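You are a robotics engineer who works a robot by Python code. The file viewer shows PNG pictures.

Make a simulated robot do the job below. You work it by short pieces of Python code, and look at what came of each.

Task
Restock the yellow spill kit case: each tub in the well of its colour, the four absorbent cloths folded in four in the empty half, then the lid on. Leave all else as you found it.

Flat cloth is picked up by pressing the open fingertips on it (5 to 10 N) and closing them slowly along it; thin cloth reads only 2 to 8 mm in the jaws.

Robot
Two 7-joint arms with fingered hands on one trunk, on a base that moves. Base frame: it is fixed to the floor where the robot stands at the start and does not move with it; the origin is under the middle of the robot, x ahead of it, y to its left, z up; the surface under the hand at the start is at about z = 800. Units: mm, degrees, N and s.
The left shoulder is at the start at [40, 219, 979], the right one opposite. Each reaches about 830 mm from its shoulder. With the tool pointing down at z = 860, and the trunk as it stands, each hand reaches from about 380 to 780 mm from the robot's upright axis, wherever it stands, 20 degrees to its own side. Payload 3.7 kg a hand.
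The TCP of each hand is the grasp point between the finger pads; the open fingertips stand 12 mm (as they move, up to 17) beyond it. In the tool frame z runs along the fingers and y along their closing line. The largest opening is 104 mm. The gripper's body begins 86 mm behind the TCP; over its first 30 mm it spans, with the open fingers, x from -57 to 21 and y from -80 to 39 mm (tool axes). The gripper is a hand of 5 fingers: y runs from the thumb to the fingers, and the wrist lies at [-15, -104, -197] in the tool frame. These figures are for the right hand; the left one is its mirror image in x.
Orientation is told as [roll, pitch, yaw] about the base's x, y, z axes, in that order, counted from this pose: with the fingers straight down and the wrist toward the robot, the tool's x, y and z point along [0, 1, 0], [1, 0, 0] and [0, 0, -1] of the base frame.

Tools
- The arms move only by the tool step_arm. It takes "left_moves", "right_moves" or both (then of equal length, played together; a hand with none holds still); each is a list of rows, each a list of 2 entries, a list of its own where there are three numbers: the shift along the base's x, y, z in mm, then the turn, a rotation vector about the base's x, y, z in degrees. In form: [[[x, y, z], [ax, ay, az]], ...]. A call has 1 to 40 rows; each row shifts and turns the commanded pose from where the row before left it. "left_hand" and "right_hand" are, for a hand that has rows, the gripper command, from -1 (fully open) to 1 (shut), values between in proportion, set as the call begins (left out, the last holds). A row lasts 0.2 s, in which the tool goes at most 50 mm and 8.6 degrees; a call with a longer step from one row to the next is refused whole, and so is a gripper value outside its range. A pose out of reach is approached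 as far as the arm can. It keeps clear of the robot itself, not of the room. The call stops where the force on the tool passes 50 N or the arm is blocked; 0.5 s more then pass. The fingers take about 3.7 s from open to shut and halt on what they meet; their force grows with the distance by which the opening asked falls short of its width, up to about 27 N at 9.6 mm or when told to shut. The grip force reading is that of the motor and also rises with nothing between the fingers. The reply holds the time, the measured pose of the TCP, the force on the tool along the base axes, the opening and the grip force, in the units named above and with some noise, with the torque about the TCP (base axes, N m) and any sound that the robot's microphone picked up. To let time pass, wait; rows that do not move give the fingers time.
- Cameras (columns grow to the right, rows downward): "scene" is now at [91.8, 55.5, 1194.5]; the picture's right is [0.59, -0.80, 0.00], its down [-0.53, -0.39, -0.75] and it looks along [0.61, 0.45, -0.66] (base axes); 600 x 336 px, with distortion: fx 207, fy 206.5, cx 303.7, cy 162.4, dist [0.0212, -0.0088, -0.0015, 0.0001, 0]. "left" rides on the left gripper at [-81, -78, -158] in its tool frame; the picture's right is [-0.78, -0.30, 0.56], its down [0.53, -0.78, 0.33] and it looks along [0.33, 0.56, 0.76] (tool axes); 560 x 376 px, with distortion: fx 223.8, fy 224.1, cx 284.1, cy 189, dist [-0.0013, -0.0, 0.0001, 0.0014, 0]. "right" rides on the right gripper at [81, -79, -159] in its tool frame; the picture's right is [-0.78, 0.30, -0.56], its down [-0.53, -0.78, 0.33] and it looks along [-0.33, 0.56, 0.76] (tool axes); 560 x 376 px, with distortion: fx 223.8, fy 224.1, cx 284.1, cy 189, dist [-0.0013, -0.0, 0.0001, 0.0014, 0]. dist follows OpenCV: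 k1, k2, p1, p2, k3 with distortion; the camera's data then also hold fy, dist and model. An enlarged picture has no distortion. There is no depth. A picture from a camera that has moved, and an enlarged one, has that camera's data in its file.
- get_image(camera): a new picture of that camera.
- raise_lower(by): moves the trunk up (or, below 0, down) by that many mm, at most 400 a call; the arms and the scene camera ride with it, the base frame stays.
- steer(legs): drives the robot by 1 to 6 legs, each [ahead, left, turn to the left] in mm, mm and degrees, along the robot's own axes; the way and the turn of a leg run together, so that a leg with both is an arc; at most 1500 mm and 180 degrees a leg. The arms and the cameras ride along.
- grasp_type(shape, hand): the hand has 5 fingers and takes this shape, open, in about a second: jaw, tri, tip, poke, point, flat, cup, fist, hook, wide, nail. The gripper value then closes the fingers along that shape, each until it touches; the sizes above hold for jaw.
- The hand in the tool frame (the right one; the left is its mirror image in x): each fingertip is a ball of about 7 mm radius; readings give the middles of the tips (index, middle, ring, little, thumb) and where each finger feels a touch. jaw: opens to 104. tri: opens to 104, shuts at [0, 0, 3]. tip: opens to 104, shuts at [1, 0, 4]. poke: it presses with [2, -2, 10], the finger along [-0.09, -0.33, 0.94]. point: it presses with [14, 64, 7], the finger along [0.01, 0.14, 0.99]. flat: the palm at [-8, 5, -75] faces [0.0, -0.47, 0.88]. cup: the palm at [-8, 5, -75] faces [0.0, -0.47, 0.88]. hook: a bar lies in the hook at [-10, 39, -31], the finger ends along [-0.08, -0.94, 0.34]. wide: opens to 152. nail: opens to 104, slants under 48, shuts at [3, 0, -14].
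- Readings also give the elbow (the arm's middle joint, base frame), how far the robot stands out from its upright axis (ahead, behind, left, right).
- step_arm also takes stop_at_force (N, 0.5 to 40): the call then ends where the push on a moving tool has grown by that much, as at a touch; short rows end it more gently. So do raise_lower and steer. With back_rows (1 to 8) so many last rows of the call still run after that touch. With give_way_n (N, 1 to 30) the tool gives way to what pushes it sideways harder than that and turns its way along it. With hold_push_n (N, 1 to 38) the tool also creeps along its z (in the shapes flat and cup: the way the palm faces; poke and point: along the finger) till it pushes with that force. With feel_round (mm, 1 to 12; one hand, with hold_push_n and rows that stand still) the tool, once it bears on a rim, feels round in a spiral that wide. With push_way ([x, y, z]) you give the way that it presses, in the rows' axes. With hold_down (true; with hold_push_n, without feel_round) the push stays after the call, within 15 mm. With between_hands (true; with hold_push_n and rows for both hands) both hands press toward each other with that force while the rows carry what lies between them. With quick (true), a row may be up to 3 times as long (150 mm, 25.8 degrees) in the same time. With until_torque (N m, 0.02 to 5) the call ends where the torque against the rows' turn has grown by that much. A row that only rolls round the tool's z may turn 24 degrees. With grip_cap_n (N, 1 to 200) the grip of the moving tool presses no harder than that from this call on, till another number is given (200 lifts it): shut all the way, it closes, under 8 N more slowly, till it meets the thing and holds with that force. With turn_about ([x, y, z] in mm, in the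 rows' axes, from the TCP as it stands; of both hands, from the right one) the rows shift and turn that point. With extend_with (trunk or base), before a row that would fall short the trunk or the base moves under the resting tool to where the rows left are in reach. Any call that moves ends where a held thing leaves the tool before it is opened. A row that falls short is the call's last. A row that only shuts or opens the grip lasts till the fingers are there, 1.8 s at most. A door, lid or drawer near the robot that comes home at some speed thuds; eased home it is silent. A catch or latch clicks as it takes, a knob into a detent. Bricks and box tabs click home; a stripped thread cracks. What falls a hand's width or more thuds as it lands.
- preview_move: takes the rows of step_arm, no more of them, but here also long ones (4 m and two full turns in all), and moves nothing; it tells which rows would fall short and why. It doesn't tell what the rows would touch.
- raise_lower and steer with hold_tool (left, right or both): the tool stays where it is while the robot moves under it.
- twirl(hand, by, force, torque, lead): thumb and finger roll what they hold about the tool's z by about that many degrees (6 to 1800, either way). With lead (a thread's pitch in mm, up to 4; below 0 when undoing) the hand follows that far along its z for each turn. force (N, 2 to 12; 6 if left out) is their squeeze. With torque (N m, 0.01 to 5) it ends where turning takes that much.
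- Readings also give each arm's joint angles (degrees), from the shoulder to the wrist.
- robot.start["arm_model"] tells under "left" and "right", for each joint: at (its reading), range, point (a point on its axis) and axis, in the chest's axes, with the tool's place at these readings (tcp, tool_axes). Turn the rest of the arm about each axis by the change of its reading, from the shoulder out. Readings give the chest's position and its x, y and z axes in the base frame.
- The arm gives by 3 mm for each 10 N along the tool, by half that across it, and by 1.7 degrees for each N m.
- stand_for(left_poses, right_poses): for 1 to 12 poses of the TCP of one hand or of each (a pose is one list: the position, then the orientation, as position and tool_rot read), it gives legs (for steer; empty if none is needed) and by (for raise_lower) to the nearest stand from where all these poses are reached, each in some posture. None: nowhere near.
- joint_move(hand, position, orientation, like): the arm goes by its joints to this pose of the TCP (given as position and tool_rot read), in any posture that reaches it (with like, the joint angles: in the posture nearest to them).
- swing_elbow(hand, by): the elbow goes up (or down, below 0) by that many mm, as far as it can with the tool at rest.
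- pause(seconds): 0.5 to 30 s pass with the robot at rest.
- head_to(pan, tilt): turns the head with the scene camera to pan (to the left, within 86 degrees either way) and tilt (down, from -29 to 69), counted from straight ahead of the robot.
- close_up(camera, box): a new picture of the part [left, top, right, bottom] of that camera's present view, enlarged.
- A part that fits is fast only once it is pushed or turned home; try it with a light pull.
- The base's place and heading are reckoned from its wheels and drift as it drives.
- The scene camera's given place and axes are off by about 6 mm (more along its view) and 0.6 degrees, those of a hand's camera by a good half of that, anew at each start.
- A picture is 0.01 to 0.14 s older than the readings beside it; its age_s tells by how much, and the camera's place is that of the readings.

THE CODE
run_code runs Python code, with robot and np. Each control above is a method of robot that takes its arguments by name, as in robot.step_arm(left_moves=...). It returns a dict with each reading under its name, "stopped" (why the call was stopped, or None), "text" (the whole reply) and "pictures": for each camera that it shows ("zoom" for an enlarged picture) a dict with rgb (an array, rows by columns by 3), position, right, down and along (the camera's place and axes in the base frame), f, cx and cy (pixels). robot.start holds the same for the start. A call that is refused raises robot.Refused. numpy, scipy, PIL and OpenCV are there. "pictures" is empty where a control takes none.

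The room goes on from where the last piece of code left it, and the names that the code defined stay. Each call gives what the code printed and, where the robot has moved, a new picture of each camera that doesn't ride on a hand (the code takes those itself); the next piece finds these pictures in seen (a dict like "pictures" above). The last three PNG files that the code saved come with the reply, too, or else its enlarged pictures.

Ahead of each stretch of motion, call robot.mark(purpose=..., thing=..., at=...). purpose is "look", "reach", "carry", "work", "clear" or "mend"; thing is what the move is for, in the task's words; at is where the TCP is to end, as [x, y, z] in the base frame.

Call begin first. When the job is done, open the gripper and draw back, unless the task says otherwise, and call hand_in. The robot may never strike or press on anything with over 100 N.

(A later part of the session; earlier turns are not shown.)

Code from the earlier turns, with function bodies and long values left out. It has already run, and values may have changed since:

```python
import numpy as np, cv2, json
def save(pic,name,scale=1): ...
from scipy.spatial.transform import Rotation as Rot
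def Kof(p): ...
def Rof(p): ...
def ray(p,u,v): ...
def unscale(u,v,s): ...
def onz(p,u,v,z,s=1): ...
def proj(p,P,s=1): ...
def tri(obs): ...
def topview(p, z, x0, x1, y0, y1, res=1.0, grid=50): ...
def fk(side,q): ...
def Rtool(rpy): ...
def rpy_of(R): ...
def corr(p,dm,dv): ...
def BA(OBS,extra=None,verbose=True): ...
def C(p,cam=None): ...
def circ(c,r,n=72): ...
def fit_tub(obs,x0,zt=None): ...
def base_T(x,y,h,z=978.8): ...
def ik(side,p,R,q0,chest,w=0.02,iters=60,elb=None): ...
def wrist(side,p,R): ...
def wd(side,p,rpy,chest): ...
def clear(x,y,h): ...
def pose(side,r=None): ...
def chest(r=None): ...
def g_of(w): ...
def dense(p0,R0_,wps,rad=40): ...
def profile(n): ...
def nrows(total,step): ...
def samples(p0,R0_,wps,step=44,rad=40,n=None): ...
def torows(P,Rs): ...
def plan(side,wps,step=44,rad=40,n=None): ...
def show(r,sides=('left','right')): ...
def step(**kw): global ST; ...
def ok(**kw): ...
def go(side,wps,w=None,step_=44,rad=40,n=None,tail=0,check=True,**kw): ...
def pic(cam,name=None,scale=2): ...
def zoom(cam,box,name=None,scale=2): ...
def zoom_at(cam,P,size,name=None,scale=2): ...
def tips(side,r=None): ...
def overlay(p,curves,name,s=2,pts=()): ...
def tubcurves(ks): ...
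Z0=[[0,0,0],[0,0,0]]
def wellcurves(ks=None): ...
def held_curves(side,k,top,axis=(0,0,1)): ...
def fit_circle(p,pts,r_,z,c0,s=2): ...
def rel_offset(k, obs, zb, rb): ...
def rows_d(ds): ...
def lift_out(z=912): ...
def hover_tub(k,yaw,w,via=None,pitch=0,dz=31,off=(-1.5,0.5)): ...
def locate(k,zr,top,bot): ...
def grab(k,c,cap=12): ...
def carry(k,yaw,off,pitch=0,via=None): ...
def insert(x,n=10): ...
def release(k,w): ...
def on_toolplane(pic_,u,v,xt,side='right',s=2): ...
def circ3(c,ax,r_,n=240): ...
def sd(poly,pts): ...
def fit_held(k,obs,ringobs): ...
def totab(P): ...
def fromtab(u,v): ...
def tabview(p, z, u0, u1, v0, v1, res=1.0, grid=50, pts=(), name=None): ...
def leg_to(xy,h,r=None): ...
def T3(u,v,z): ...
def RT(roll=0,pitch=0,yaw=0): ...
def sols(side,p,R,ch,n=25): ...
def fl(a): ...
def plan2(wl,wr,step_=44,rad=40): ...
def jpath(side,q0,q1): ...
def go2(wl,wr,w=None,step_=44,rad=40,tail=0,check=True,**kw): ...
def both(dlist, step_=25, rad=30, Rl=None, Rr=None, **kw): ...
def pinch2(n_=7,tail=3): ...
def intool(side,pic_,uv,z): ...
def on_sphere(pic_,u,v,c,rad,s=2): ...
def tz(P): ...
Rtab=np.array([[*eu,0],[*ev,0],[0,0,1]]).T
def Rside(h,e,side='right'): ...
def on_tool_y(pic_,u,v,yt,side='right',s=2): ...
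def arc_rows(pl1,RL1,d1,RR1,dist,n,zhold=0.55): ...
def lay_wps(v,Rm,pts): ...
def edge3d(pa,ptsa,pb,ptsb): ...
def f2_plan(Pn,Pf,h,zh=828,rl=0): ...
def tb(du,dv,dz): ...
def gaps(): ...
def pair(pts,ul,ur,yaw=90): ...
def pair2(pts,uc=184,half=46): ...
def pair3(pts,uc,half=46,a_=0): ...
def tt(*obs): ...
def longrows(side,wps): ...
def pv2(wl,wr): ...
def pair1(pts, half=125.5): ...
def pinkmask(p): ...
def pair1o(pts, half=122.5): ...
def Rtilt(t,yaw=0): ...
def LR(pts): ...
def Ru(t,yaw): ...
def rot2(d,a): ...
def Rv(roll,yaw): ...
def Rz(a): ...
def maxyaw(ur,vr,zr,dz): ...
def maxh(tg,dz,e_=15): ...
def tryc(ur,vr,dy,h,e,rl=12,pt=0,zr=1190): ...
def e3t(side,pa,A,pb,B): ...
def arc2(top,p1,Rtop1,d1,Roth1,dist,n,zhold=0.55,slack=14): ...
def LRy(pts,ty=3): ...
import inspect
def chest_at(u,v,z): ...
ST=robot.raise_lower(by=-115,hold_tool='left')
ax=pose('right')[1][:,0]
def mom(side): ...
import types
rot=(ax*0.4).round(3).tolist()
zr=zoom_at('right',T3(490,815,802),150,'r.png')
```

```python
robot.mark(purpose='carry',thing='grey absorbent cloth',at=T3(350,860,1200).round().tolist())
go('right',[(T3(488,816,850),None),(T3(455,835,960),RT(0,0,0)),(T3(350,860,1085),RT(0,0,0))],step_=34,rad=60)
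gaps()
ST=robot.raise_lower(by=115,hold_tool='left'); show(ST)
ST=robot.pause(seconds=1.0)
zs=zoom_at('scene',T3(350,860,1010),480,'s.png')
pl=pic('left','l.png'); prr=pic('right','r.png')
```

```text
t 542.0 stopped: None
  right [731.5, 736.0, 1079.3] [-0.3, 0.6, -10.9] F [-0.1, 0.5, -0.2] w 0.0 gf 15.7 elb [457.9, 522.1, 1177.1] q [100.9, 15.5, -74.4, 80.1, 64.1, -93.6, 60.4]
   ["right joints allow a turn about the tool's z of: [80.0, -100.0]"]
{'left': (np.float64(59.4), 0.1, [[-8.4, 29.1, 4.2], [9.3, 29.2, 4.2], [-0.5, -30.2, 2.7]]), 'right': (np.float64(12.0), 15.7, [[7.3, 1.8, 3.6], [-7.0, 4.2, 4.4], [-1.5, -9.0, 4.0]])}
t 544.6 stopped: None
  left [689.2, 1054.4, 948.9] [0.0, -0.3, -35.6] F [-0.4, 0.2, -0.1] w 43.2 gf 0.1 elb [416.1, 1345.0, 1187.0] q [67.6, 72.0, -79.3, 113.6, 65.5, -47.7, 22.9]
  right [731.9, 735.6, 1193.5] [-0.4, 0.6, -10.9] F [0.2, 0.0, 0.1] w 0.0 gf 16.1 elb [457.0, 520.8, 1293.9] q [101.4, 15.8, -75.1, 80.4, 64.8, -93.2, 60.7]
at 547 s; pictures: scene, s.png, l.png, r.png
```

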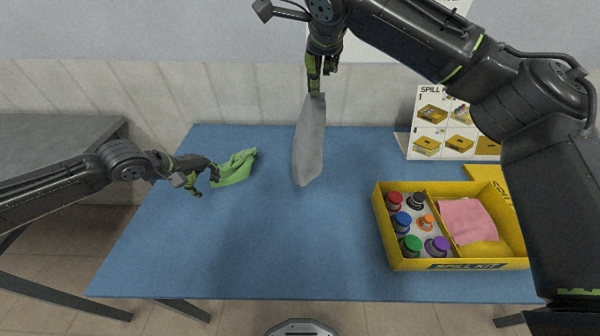

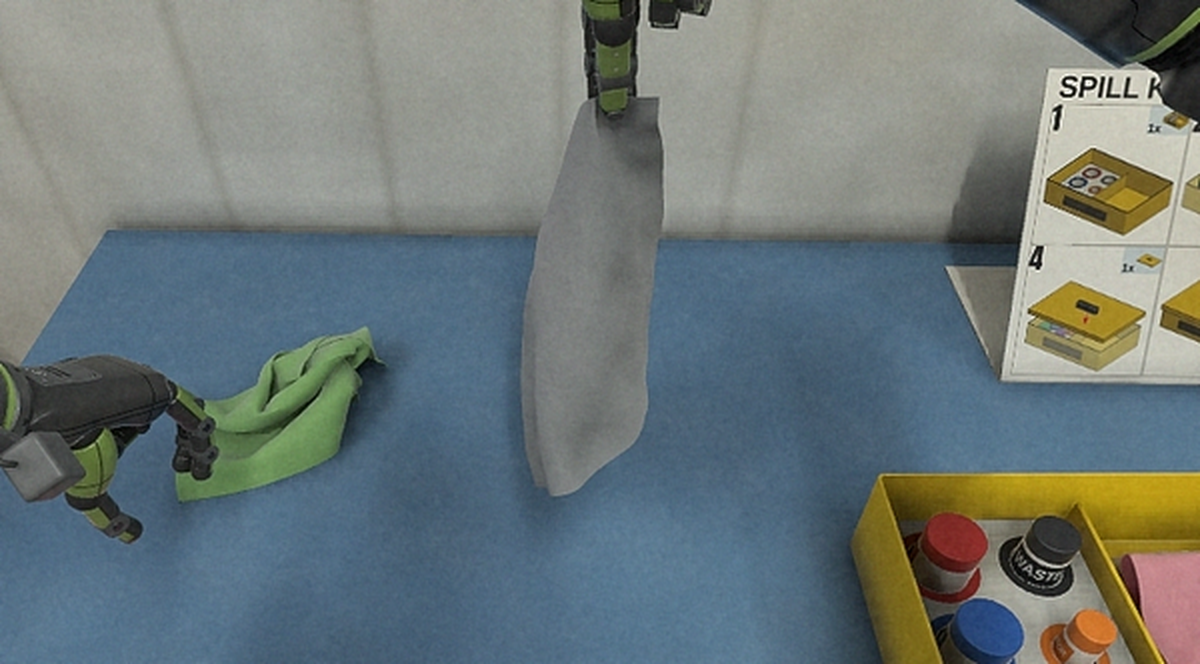

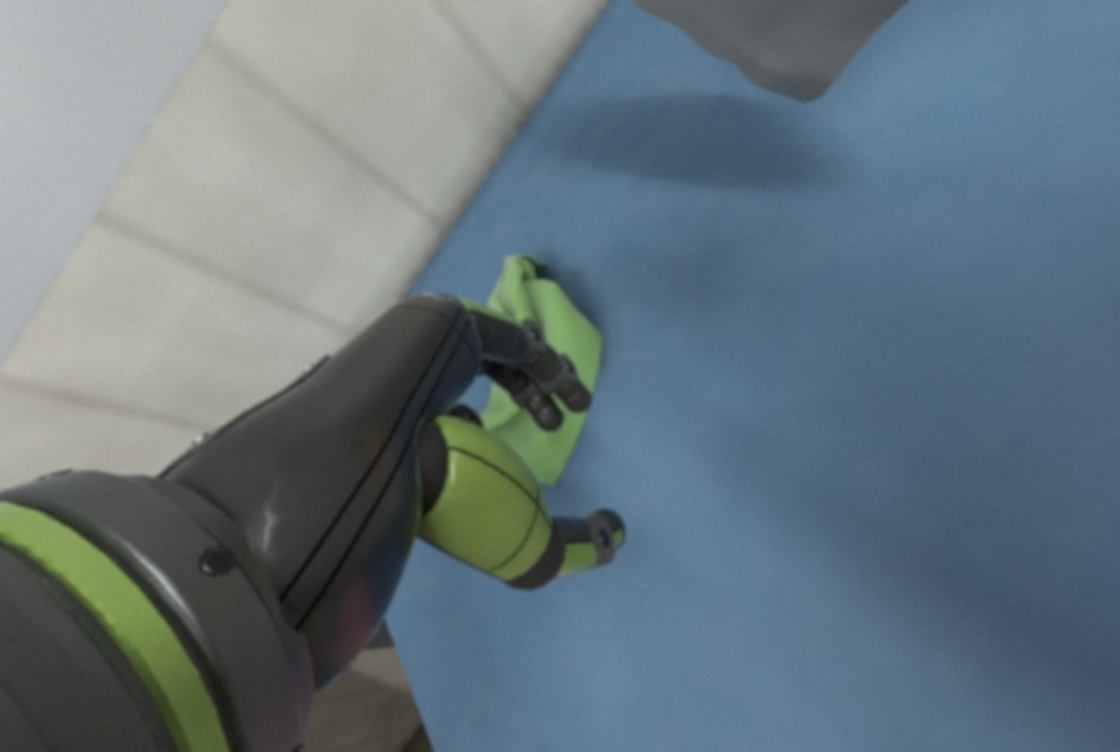

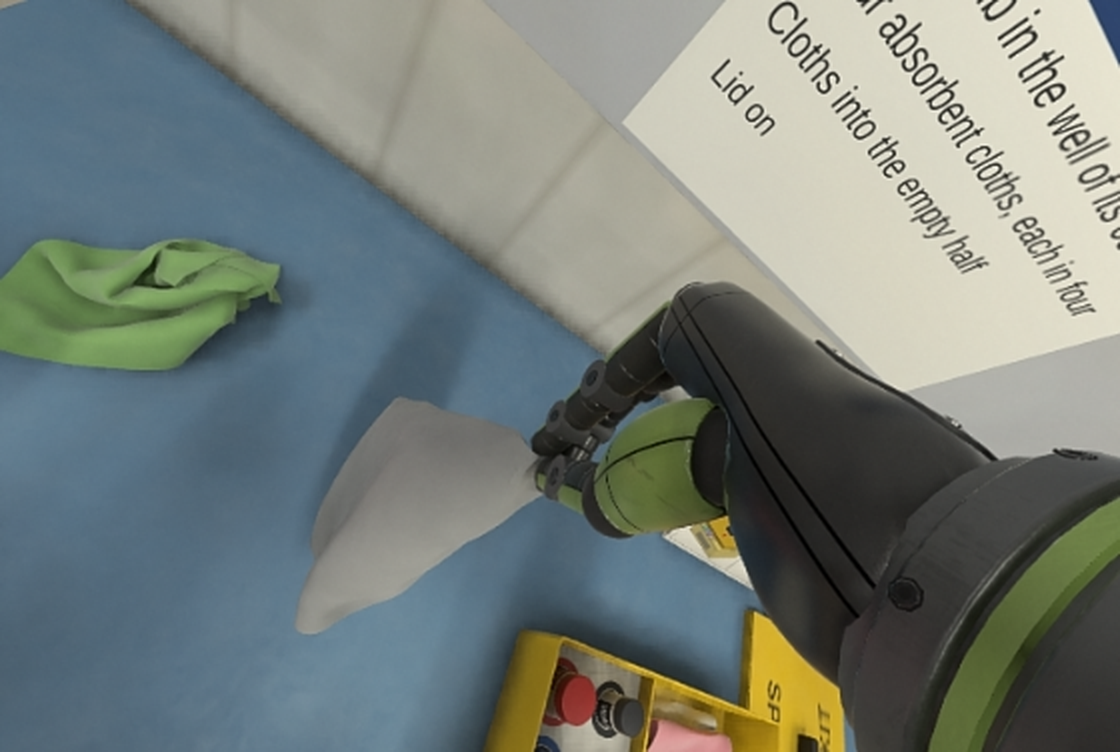

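```python
gaps()
zs=zoom_at('scene',T3(350,860,990),300,'s.png')
zr=zoom_at('right',T3(345,860,1020),330,'r.png')
zl=zoom_at('left',T3(350,870,880),330,'l.png')
```

```text
{'left': (np.float64(59.4), 0.0, [[-8.4, 29.1, 4.2], [9.3, 29.2, 4.2], [-0.5, -30.2, 2.7]]), 'right': (np.float64(12.0), 16.4, [[7.3, 1.8, 3.6], [-7.0, 4.2, 4.4], [-1.5, -9.0, 4.0]])}
at 548 s; pictures: s.png, r.png, l.png
```

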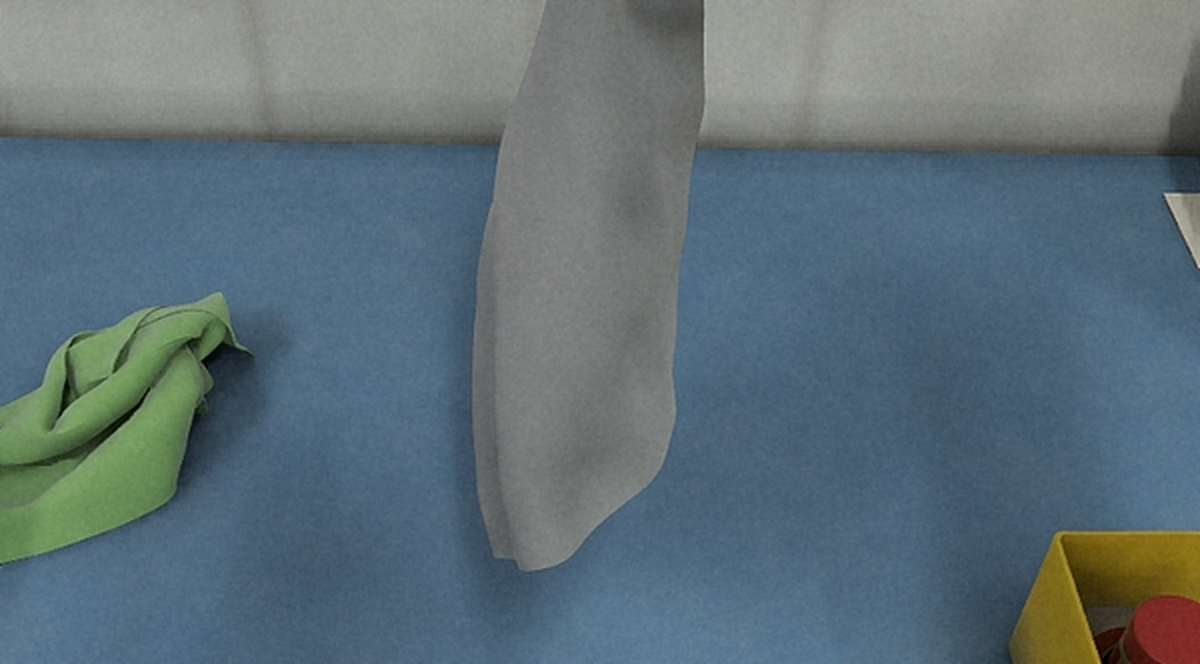

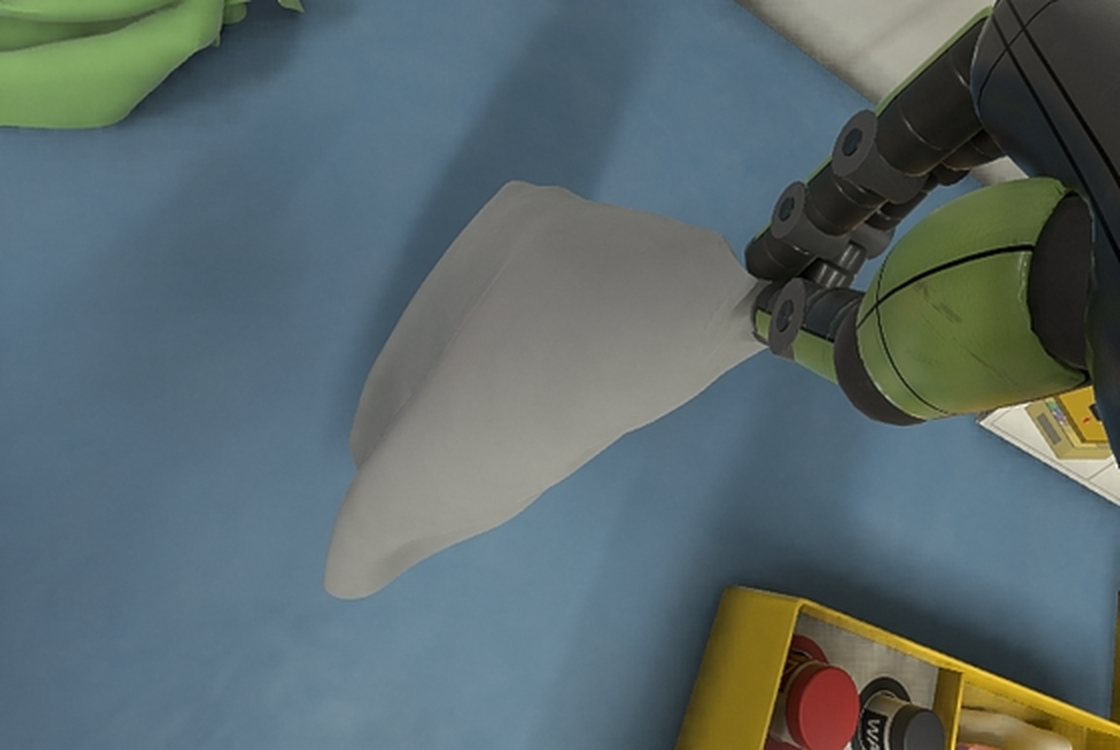

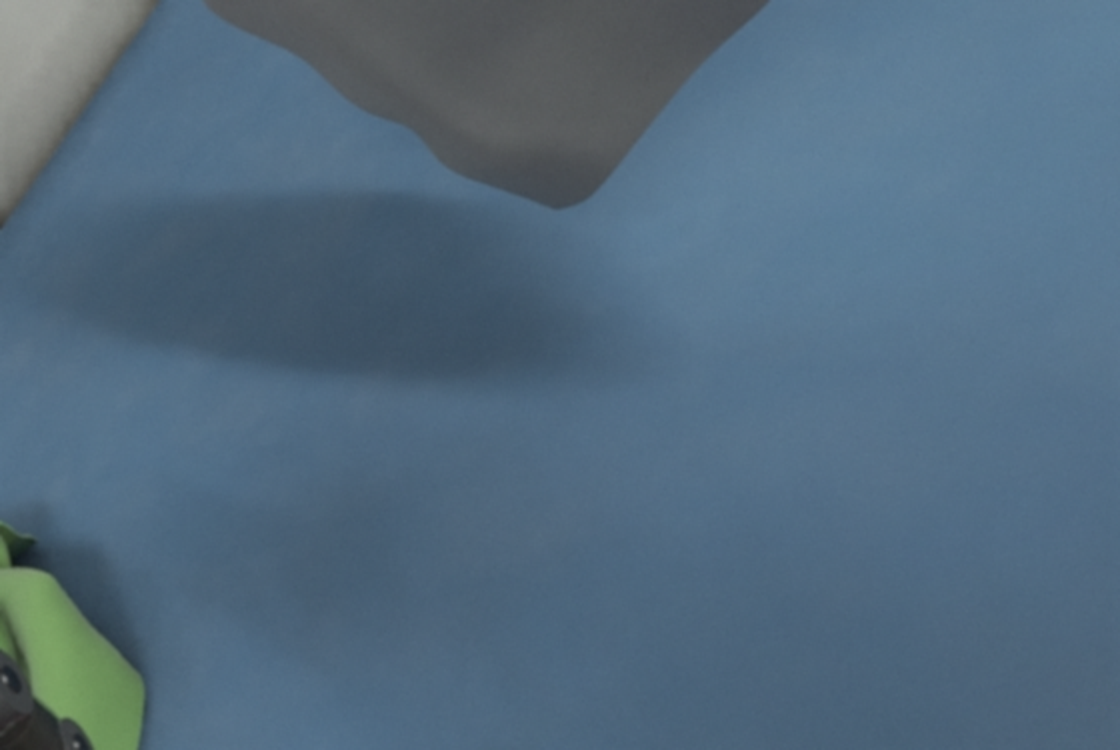

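```python
ch=chest(); qR=np.array(ST['right_joint angles']); qL=np.array(ST['left_joint angles'])
def maxyawR(u,v,z,lean):
    q=qR.copy(); best=None; qb=None
    for dy in range(0,-175,-6):
        q,e=ik('right',T3(u,v,z),Rz(dy)@Rv(lean*min(1,abs(dy)/60),0),q,ch)
        if e>3: break
        best=dy; qb=q.round()
    return best,qb
for u,v,z in [(340,800,1190),(320,760,1190),(360,760,1190),(300,800,1190),(330,780,1160)]:
    for lean in (0,12,20):
        print((u,v,z),lean,maxyawR(u,v,z,lean))
for h in (-45,-30,-15,0):
    Rm=Rside(h,15,'left')
    for P in [(230,980,980),(270,830,950)]:
        q,e=ik('left',T3(*P),Rm,qL,ch); print(h,P,q.round(),round(e,1))
```

```text
(340, 800, 1190) 0 (-96, array([ 121.,  -12., -136.,   36.,  119., -113.,  125.]))
(340, 800, 1190) 12 (-114, array([ 122.,  -15., -143.,   36.,  126., -113.,  146.]))
(340, 800, 1190) 20 (-120, array([ 122.,  -15., -139.,   40.,  122., -113.,  159.]))
(320, 760, 1190) 0 (-108, array([ 125.,   -7., -142.,   45.,  128., -113.,  136.]))
(320, 760, 1190) 12 (-126, array([ 126.,  -10., -145.,   46.,  132., -113.,  158.]))
(320, 760, 1190) 20 (-132, array([ 126.,  -11., -145.,   47.,  131., -113.,  168.]))
(360, 760, 1190) 0 (-96, array([ 118.,   -8., -132.,   34.,  111., -113.,  120.]))
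(360, 760, 1190) 12 (-114, array([ 119.,  -10., -139.,   35.,  118., -113.,  143.]))
(360, 760, 1190) 20 (-120, array([ 120.,  -10., -135.,   39.,  113., -113.,  156.]))
(300, 800, 1190) 0 (-108, array([ 127.,  -12., -143.,   46.,  134., -113.,  139.]))
(300, 800, 1190) 12 (-120, array([ 128.,  -11., -138.,   51.,  130., -113.,  160.]))
(300, 800, 1190) 20 (-126, array([ 129.,  -14., -141.,   52.,  131., -112.,  170.]))
(330, 780, 1160) 0 (-108, array([ 120.,  -10., -141.,   39.,  126., -113.,  137.]))
(330, 780, 1160) 12 (-126, array([ 120.,  -13., -145.,   40.,  132., -113.,  159.]))
(330, 780, 1160) 20 (-132, array([ 120.,  -14., -145.,   42.,  130., -113.,  169.]))
-45 (230, 980, 980) [ 34.  48. -79. 129. 143.  71. -11.] 0.0
-45 (270, 830, 950) [ 23.  14. -66. 106. -44. -66. 152.] 0.0
-30 (230, 980, 980) [ 18.  33. -64. 127. 135.  83. -24.] 0.0
-30 (270, 830, 950) [ 31.   7. -76.  99. -46. -89. 162.] 0.0
-15 (230, 980, 980) [  1.   9. -47. 121. 116.  80. -37.] 0.0
-15 (270, 830, 950) [  37.   -3.  -82.   88.  -43. -107.  169.] 0.0
0 (230, 980, 980) [ -8. -15. -35. 111.  93.  72. -37.] 0.0
0 (270, 830, 950) [  33.  -14.  -73.   72.  -52. -113.  170.] 0.0
at 548 s; pictures: none, as the robot has not moved
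```

```python
robot.mark(purpose='reach',thing='second corner of the grey cloth',at=T3(270,830,950).round().tolist())
wr=[(T3(338,815,1190),Rz(-50)@Rv(8,0)),(T3(325,775,1188),Rz(-100)@Rv(12,0))]
wl=[(T3(225,1000,985),Rside(-38,15,'left'))]
a=plan2(wl,wr,36,40)
print(len(a['left_moves']))
if ok(**a):
    step(**a,left_hand=g_of(36)); ST=robot.pause(seconds=1.0); gaps()
    zs=zoom_at('scene',T3(325,775,1000),330,'s.png')
    pl=pic('left','l.png'); zr=zoom_at('right',T3(325,775,1020),330,'r.png')
```

```text
18
t 553.0 stopped: None
  left [636.0, 895.5, 985.1] [-75.0, 0.1, 41.1] F [-4.3, -1.2, 0.3] w 37.0 gf 0.0 elb [353.9, 1254.8, 986.0] q [12.6, 40.9, -56.1, 131.6, -40.0, -69.9, 154.8]
  right [692.3, 656.9, 1188.3] [12.3, -0.5, -110.7] F [-0.2, 0.4, 0.0] w 0.0 gf 16.1 elb [442.3, 596.0, 1388.1] q [121.9, 2.7, -116.0, 63.4, 100.4, -113.1, 150.8]
   ["left joints allow a turn about the tool's z of: [210.0, -110.0]", "right joints allow a turn about the tool's z of: [40.0, -250.0]"]
{'left': (np.float64(51.0), 0.1, [[-8.2, 25.6, 4.2], [9.6, 25.0, 3.3], [-0.8, -25.7, 2.5]]), 'right': (np.float64(11.7), 16.1, [[7.3, 1.8, 3.6], [-7.8, 2.8, 3.8], [-1.0, -9.4, 2.8]])}
at 555 s; pictures: scene, s.png, l.png, r.png
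```

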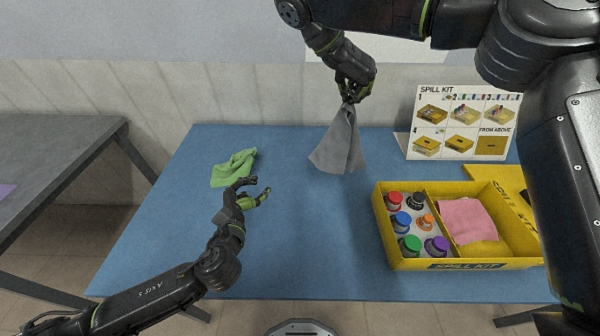

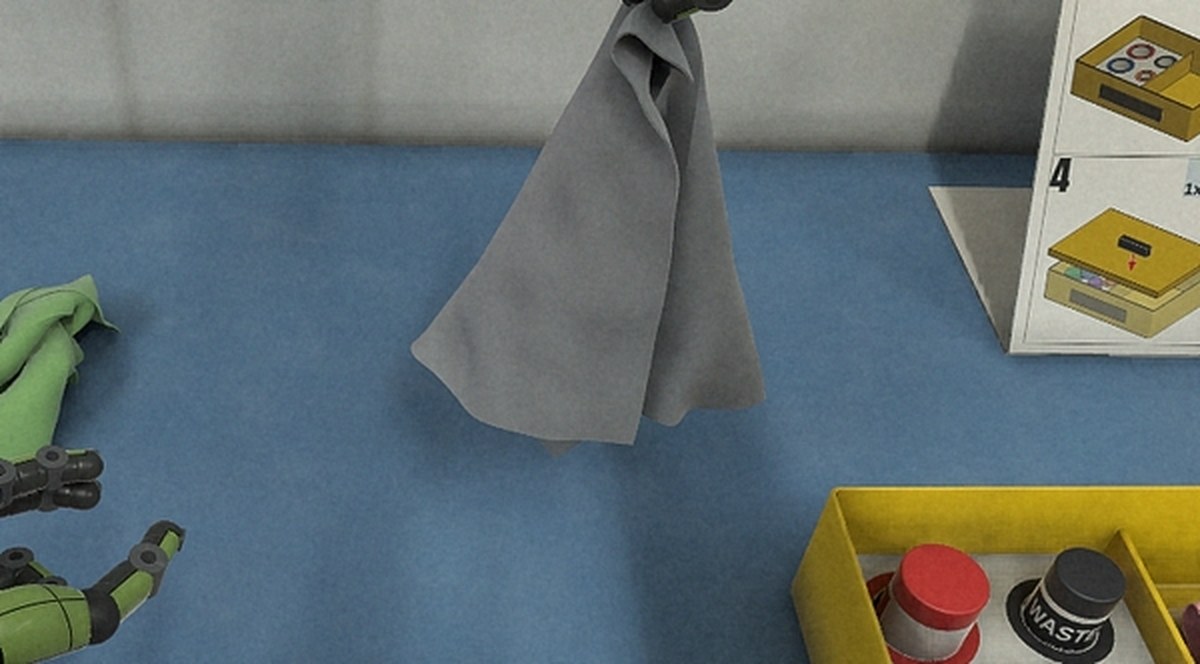

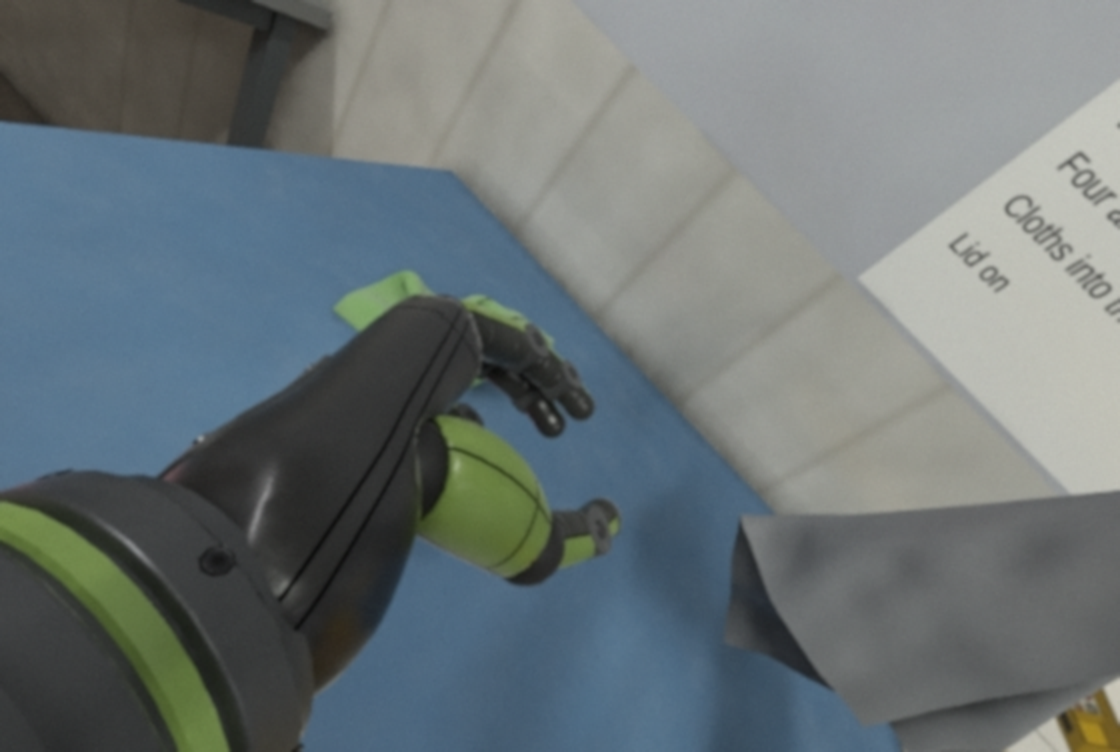

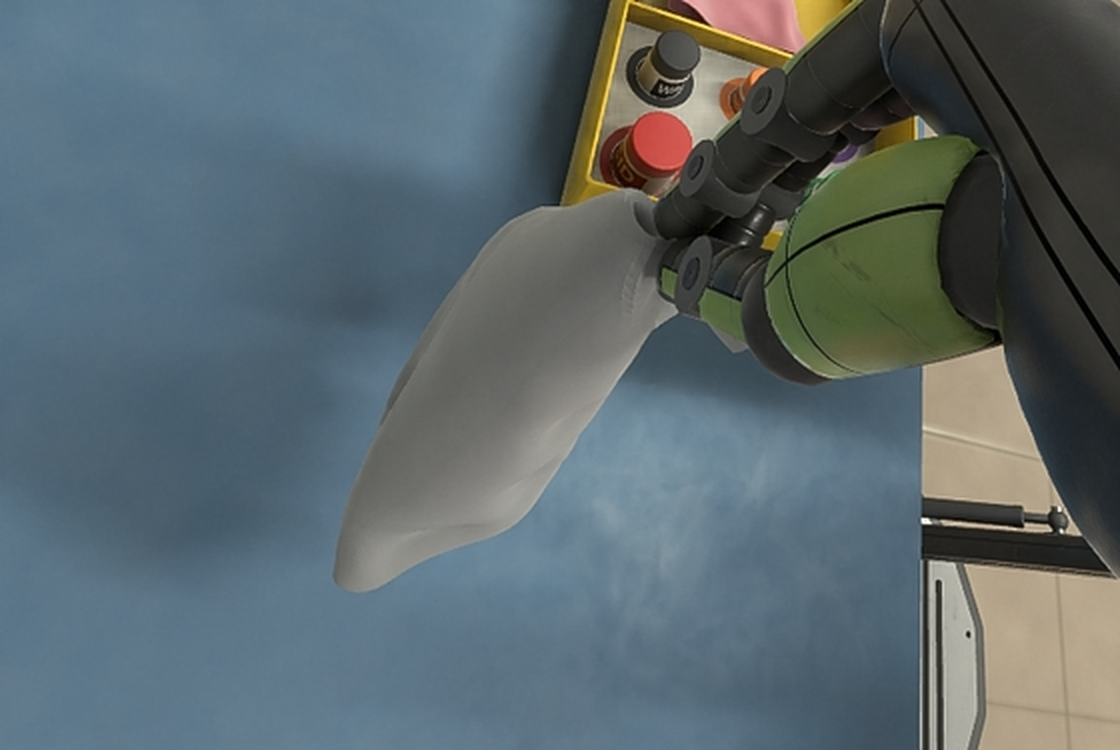

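```python
A=tt((zs,633,443),(pl,867,722))
B=tt((zs,412,350),(pl,742,517))
D=tt((zs,557,457),(pl,727,640))
e3t('right',zs,[(470,412),(520,432),(580,440)],pl,[(742,517),(765,590),(800,650),(835,692),(867,722)])
e3t('right',zs,[(643,390),(655,330),(670,240)],pl,[(867,722),(950,706),(1050,690),(1119,672)])
zs2=zoom_at('scene',T3(310,770,960),130,'s2.png')
zs3=zoom_at('scene',T3(320,775,1120),130,'s3.png')
zl=zoom('left',[340,230,560,376],'l.png',2)
```

```text
[304. 756. 946.] [3.0, 3.0] in right tool [-69.  20. 233.]
[368. 869. 947.] [3.8, 3.8] in right tool [ -25. -102.  241.]
[376. 778. 849.] [4.2, 4.2] in right tool [-23. -15. 342.]
[317. 837. 950.] 0.0 tool [-69. -62. 228.]
[303. 813. 950.] 0.0 tool [-78. -36. 227.]
[295. 784. 954.] 0.0 tool [-80.  -6. 222.]
[307. 754. 977.] 0.0 tool [-59.  22. 204.]
[ 304.  756. 1022.] 0.0 tool [-52.  21. 159.]
[ 308.  755. 1070.] 2.9 tool [-38.  22. 113.]
at 555 s; pictures: s2.png, s3.png, l.png
```

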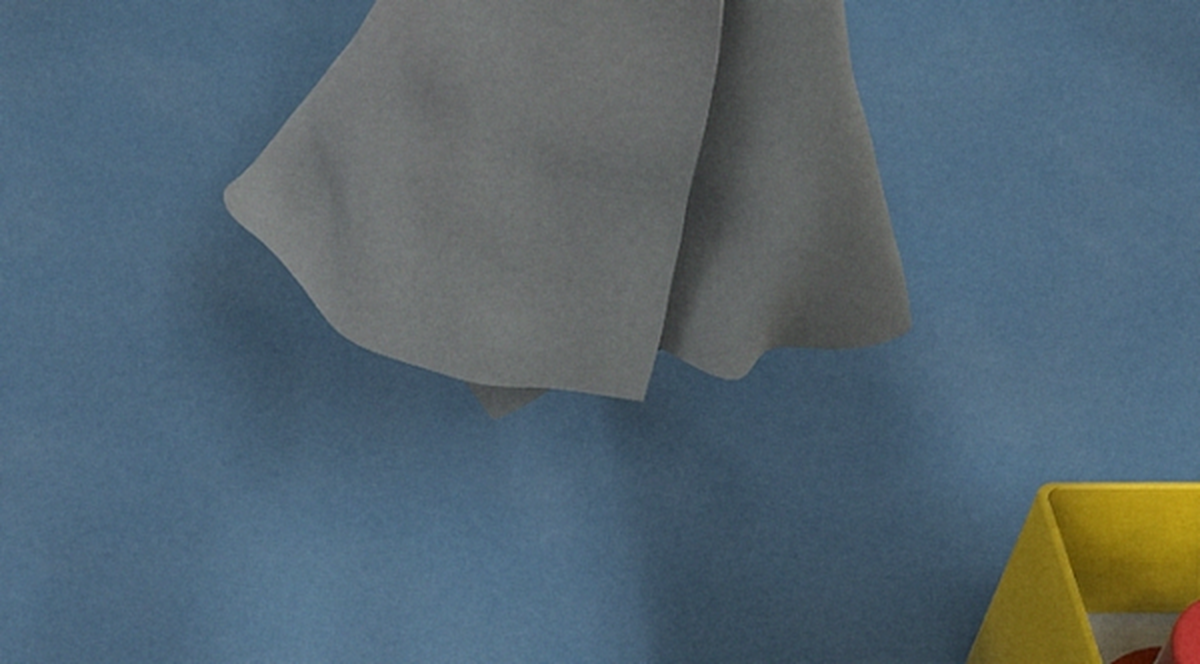

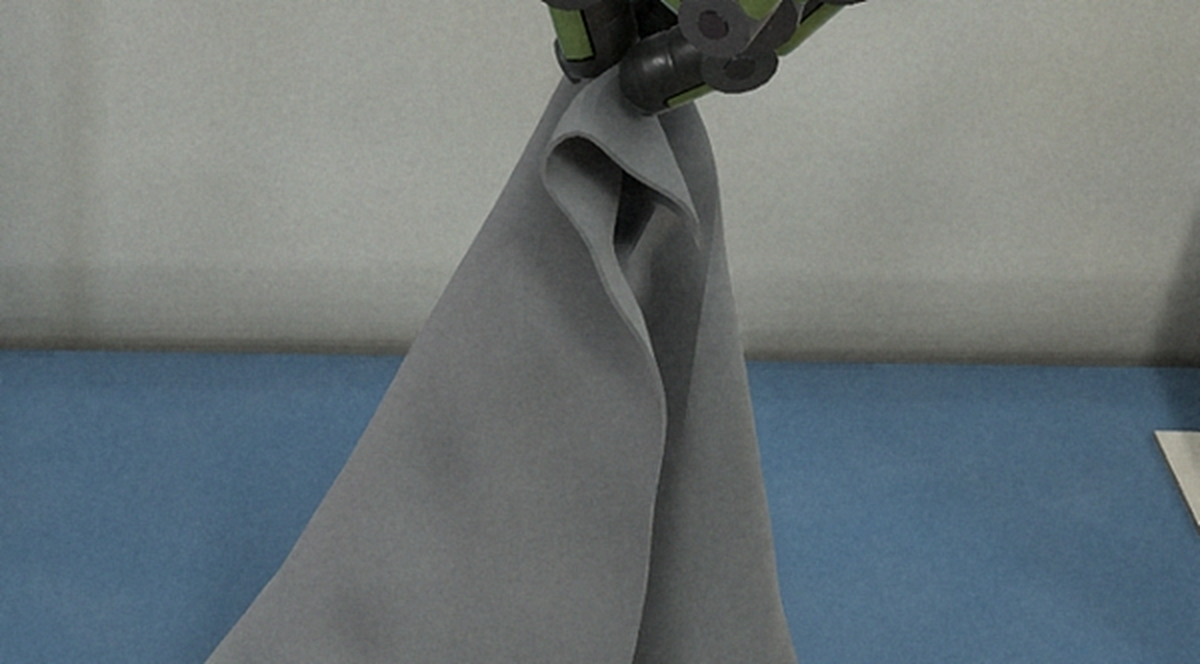

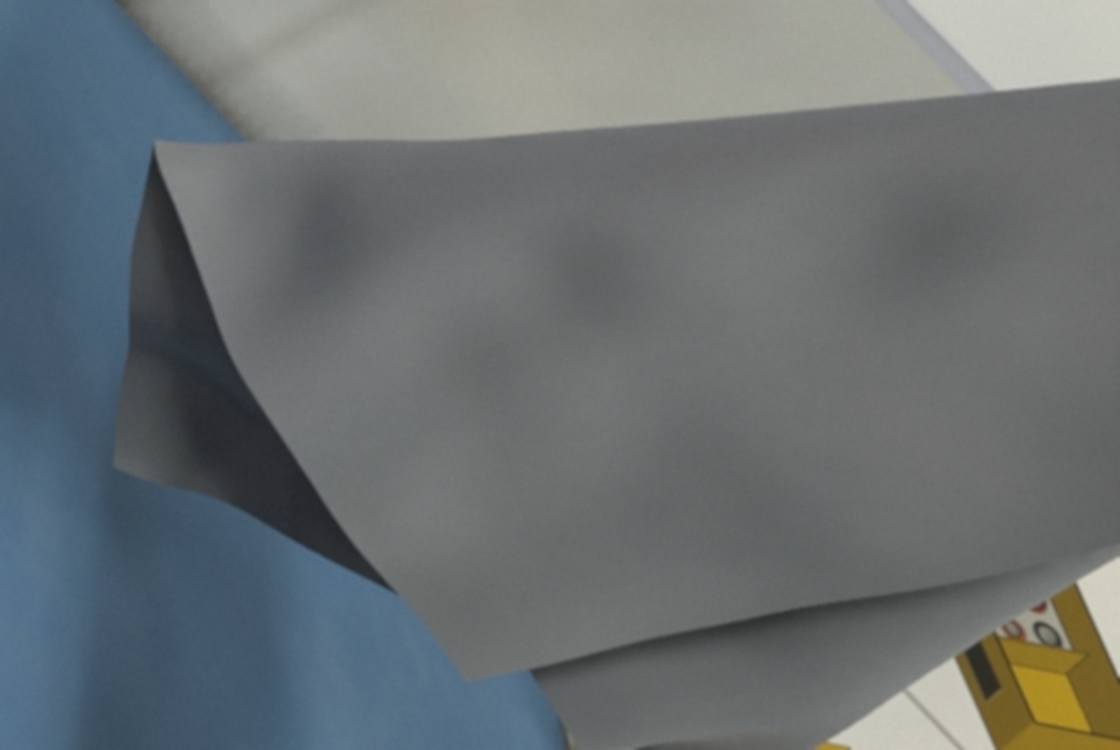

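```python
e3t('right',zl,[(532,672),(555,710),(572,745)],zs2,[(560,330),(610,335),(660,350),(700,370),(735,378),(765,352),(840,348),(910,325)])
print('right silhouette'); e3t('right',zl,[(850,730),(950,660),(1050,590)],zs,[(765,400),(745,300),(722,200),(705,90)])
ch=chest(); qR=np.array(ST['right_joint angles'])
def maxyawP(u,v,z,rl,pt):
    q=np.array([101,16,-75,80,65,-93,60.]); best=None; qb=None
    for dy in range(0,185,6):
        s=min(1,dy/80)
        q,e=ik('right',T3(u,v,z),Rtab@Rot.from_euler('xy',[rl*s,pt*s],degrees=True).as_matrix()@Rtab.T@RT(0,0,dy),q,ch)
        if e>3: break
        best=dy; qb=q.round()
    return best,qb
for u,v,z in [(300,860,1190),(270,880,1190),(280,820,1190),(300,860,1165)]:
    for rl,pt in ((0,0),(0,-12),(12,0),(9,-9)):
        print((u,v,z),(rl,pt),maxyawP(u,v,z,rl,pt))
```

```text
[304. 755. 959.] 0.0 tool [-66.  21. 221.]
[300. 749. 960.] 0.0 tool [-68.  28. 219.]
[298. 741. 957.] 0.0 tool [-69.  36. 222.]
right silhouette
[324. 701. 997.] 0.0 tool [-29.  71. 190.]
[ 327.  711. 1024.] 0.0 tool [-22.  61. 164.]
[ 329.  720. 1049.] 0.0 tool [-17.  52. 139.]
(300, 860, 1190) (0, 0) (138, array([ 109.,   -4., -109.,   21.,  152., -113., -103.]))
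(300, 860, 1190) (0, -12) (168, array([ 118.,   -9., -133.,   28.,  162., -113., -136.]))
(300, 860, 1190) (12, 0) (144, array([ 103.,    3.,  -86.,   27.,  139., -113., -107.]))
(300, 860, 1190) (9, -9) (168, array([ 115.,   -4., -126.,   28.,  162., -113., -138.]))
(270, 880, 1190) (0, 0) (150, array([ 112.,   -4., -111.,   30.,  155., -113., -108.]))
(270, 880, 1190) (0, -12) (180, array([ 119.,   -8., -121.,   38.,  151., -113., -137.]))
(270, 880, 1190) (12, 0) (162, array([ 112.,   -1., -114.,   33.,  162., -113., -125.]))
(270, 880, 1190) (9, -9) (180, array([ 115.,   -2., -109.,   40.,  146., -113., -138.]))
(280, 820, 1190) (0, 0) (150, array([ 115.,    3., -123.,   35.,  162., -113., -115.]))
(280, 820, 1190) (0, -12) (180, array([ 119.,    2., -118.,   45.,  145., -113., -139.]))
(280, 820, 1190) (12, 0) (156, array([ 110.,    9., -107.,   38.,  155., -113., -120.]))
(280, 820, 1190) (9, -9) (180, array([ 117.,    6., -114.,   45.,  147., -113., -143.]))
(300, 860, 1165) (0, 0) (144, array([ 109.,   -5., -122.,   21.,  162., -113., -112.]))
(300, 860, 1165) (0, -12) (180, array([ 117.,  -12., -139.,   29.,  162., -113., -148.]))
(300, 860, 1165) (12, 0) (150, array([ 104.,    1.,  -99.,   25.,  147., -113., -117.]))
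(300, 860, 1165) (9, -9) (180, array([ 115.,   -7., -133.,   30.,  162., -113., -151.]))
at 555 s; pictures: none, as the robot has not moved
```

```python
def Rhold(yaw,beta,side='right'):
    R=RT(0,0,yaw); sg=1 if side=='right' else -1
    # lean so that the index side of the hand goes down by beta
    Rm=R@Rot.from_euler('y',-beta*sg,degrees=True).as_matrix()
    return Rm
print((Rtab.T@Rhold(140,45)).round(2))
for P in [(330,860,1195),(320,820,1195)]:
  for yaw,b in [(110,45),(140,30),(140,45),(140,60),(160,45),(140,80)]:
    q=np.array([101,16,-75,80,65,-93,60.])
    for s in np.linspace(0,1,16):
        q,e=ik('right',T3(*P),Rhold(yaw*s,b*s*s),q,ch)
    print(P,yaw,b,q.round(),round(e,1))
```

```text
[[-0.5 -0.8  0.5]
 [-0.5  0.6  0.5]
 [-0.7  0.  -0.7]]
(330, 860, 1195) 110 45 [ 83.  32. -58.  94.  93. -64. -67.] 0.0
(330, 860, 1195) 140 30 [  89.   14.  -52.   55.  109.  -99. -101.] 0.0
(330, 860, 1195) 140 45 [  81.   22.  -47.   70.  111.  -87. -106.] 0.0
(330, 860, 1195) 140 60 [  73.   28.  -43.   80.  113.  -76. -115.] 0.0
(330, 860, 1195) 160 45 [  87.   12.  -47.   45.  115. -107. -129.] 0.0
(330, 860, 1195) 140 80 [  60.   31.  -37.   87.  119.  -64. -133.] 0.0
(320, 820, 1195) 110 45 [ 82.  39. -55.  97.  97. -65. -70.] 0.0
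(320, 820, 1195) 140 30 [  88.   21.  -51.   60.  112. -101. -101.] 0.0
(320, 820, 1195) 140 45 [  80.   28.  -46.   73.  114.  -89. -106.] 0.0
(320, 820, 1195) 140 60 [  71.   33.  -42.   83.  117.  -78. -116.] 0.0
(320, 820, 1195) 160 45 [  85.   18.  -46.   51.  117. -109. -127.] 0.0
(320, 820, 1195) 140 80 [  58.   36.  -34.   89.  123.  -66. -135.] 0.0
at 555 s; pictures: none, as the robot has not moved
```

```python
robot.mark(purpose='work',thing='grey absorbent cloth',at=T3(330,830,1195).round().tolist())
wr=[(T3(328,790,1190),Rz(-50)@Rv(6,0)),(T3(330,805,1190),RT(0,0,10)),(T3(330,820,1192),Rhold(75,20)),(T3(330,830,1195),Rhold(135,55))]
rows=plan('right',wr,44,10); print(len(rows))
if ok(right_moves=rows):
    step(right_moves=rows); ST=robot.pause(seconds=1.0); gaps()
    zs=zoom_at('scene',T3(330,830,1000),330,'s.png')
    pl=pic('left','l.png'); zr=zoom_at('right',T3(330,830,1020),420,'r.png')
```

```text
34
t 563.0 stopped: None
  right [707.6, 709.0, 1194.0] [-55.1, -0.2, 124.0] F [-0.4, 0.0, 0.6] w 0.0 gf 16.0 elb [388.8, 413.2, 1222.9] q [87.7, 39.4, -68.4, 82.1, 130.3, -64.4, -115.6]
   ["right joints allow a turn about the tool's z of: [110.0, -100.0]"]
{'left': (np.float64(51.0), 0.0, [[-8.2, 25.6, 4.2], [9.6, 25.0, 3.3], [-0.8, -25.7, 2.5]]), 'right': (np.float64(10.5), 15.9, [[5.8, -1.2, 2.7], [-7.6, 3.8, 3.9], [-2.0, -9.2, 2.7]])}
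at 565 s; pictures: scene, s.png, l.png, r.png
```

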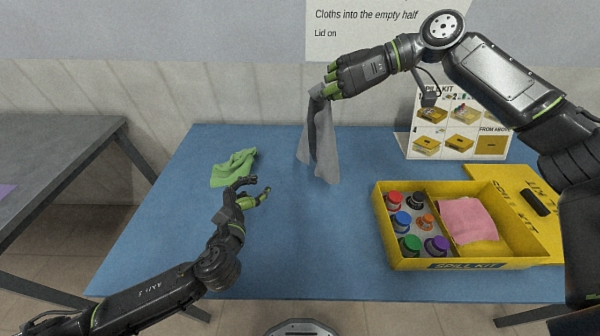

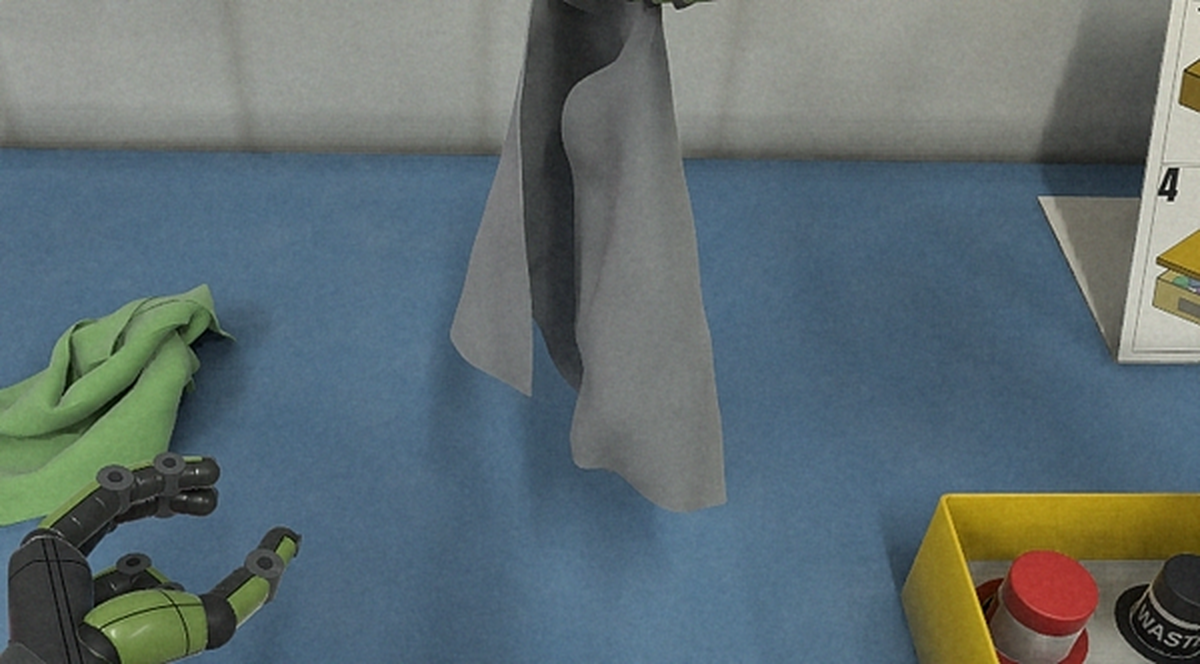

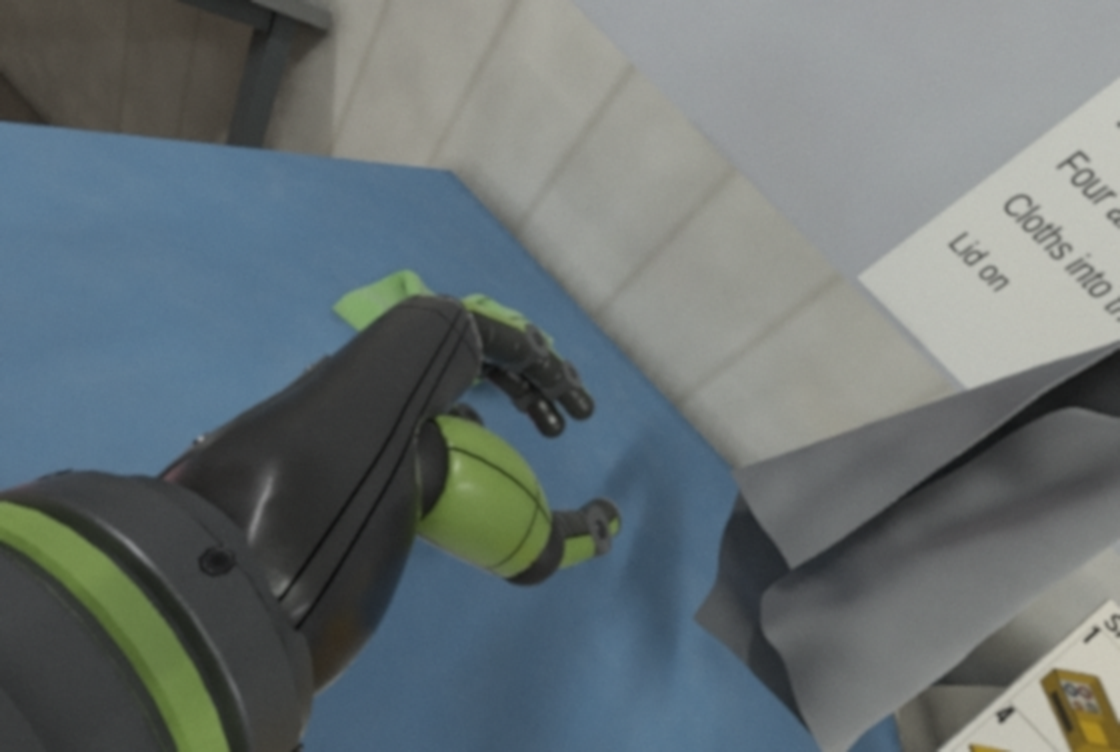

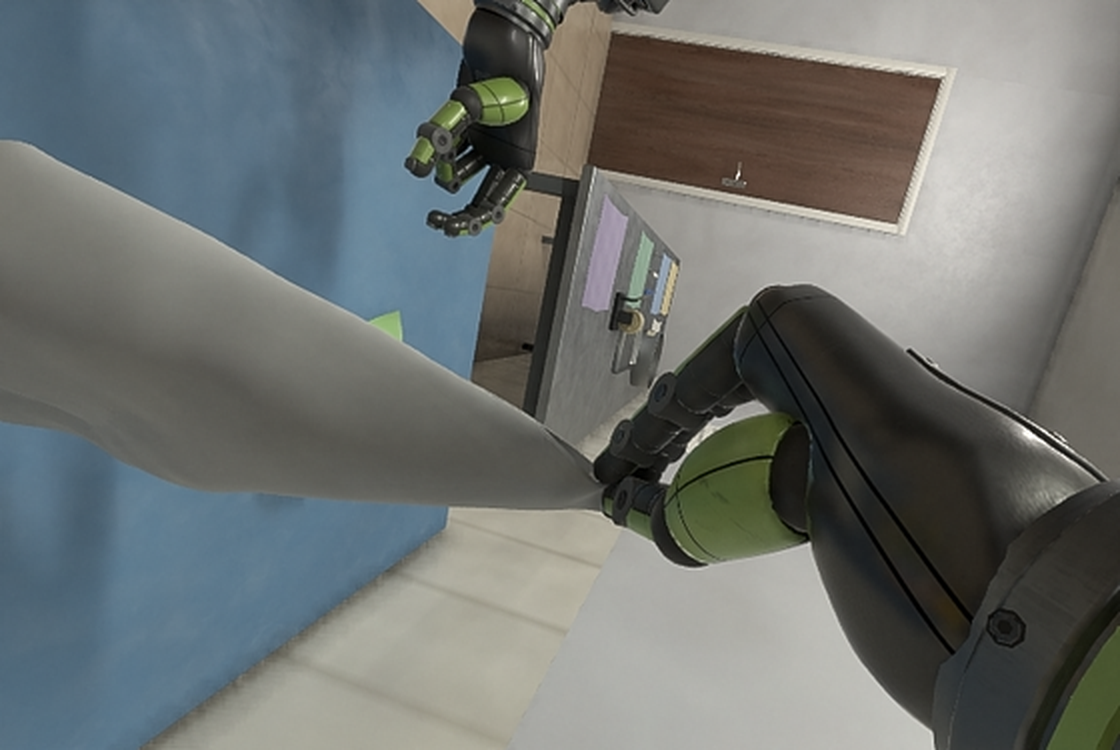

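```python
A=tt((zs,531,396),(pl,790,568))
B=tt((zs,450,338),(pl,735,467))
print('bottom edge'); e3t('right',zs,[(470,362),(500,380),(520,390)],pl,[(735,467),(752,515),(790,568)])
print('side edge'); e3t('right',zs,[(531,350),(528,290),(523,220)],pl,[(790,568),(900,495),(1010,420),(1119,345)])
print('inner corner?'); tt((zs,578,467),(pl,762,600)); tt((zs,572,440),(pl,762,600)); tt((zs,578,467),(pl,762,628))
zs2=zoom_at('scene',A,130,'s2.png')
zl=zoom_at('left',A,150,'l.png')
```

```text
[302. 865. 984.] [0.5, 0.5] in right tool [170.  45. 125.]
[350. 909. 978.] [3.6, 3.6] in right tool [137.  41. 182.]
bottom edge
[328. 896. 980.] 0.0 tool [150.  48. 161.]
[314. 880. 981.] 0.0 tool [161.  47. 143.]
[305. 871. 983.] 0.0 tool [167.  47. 131.]
side edge
[ 308.  866. 1008.] 0.1 tool [147.  41. 116.]
[ 313.  868. 1042.] 0.0 tool [117.  39. 100.]
[ 318.  871. 1079.] 0.1 tool [83. 38. 84.]
inner corner?
[300. 845. 946.] [11.0, 11.0] in right tool [210.  32. 135.]
[311. 845. 946.] [4.2, 4.2] in right tool [206.  24. 140.]
[293. 842. 944.] [3.5, 3.5] in right tool [215.  34. 130.]
at 565 s; pictures: s2.png, l.png
```

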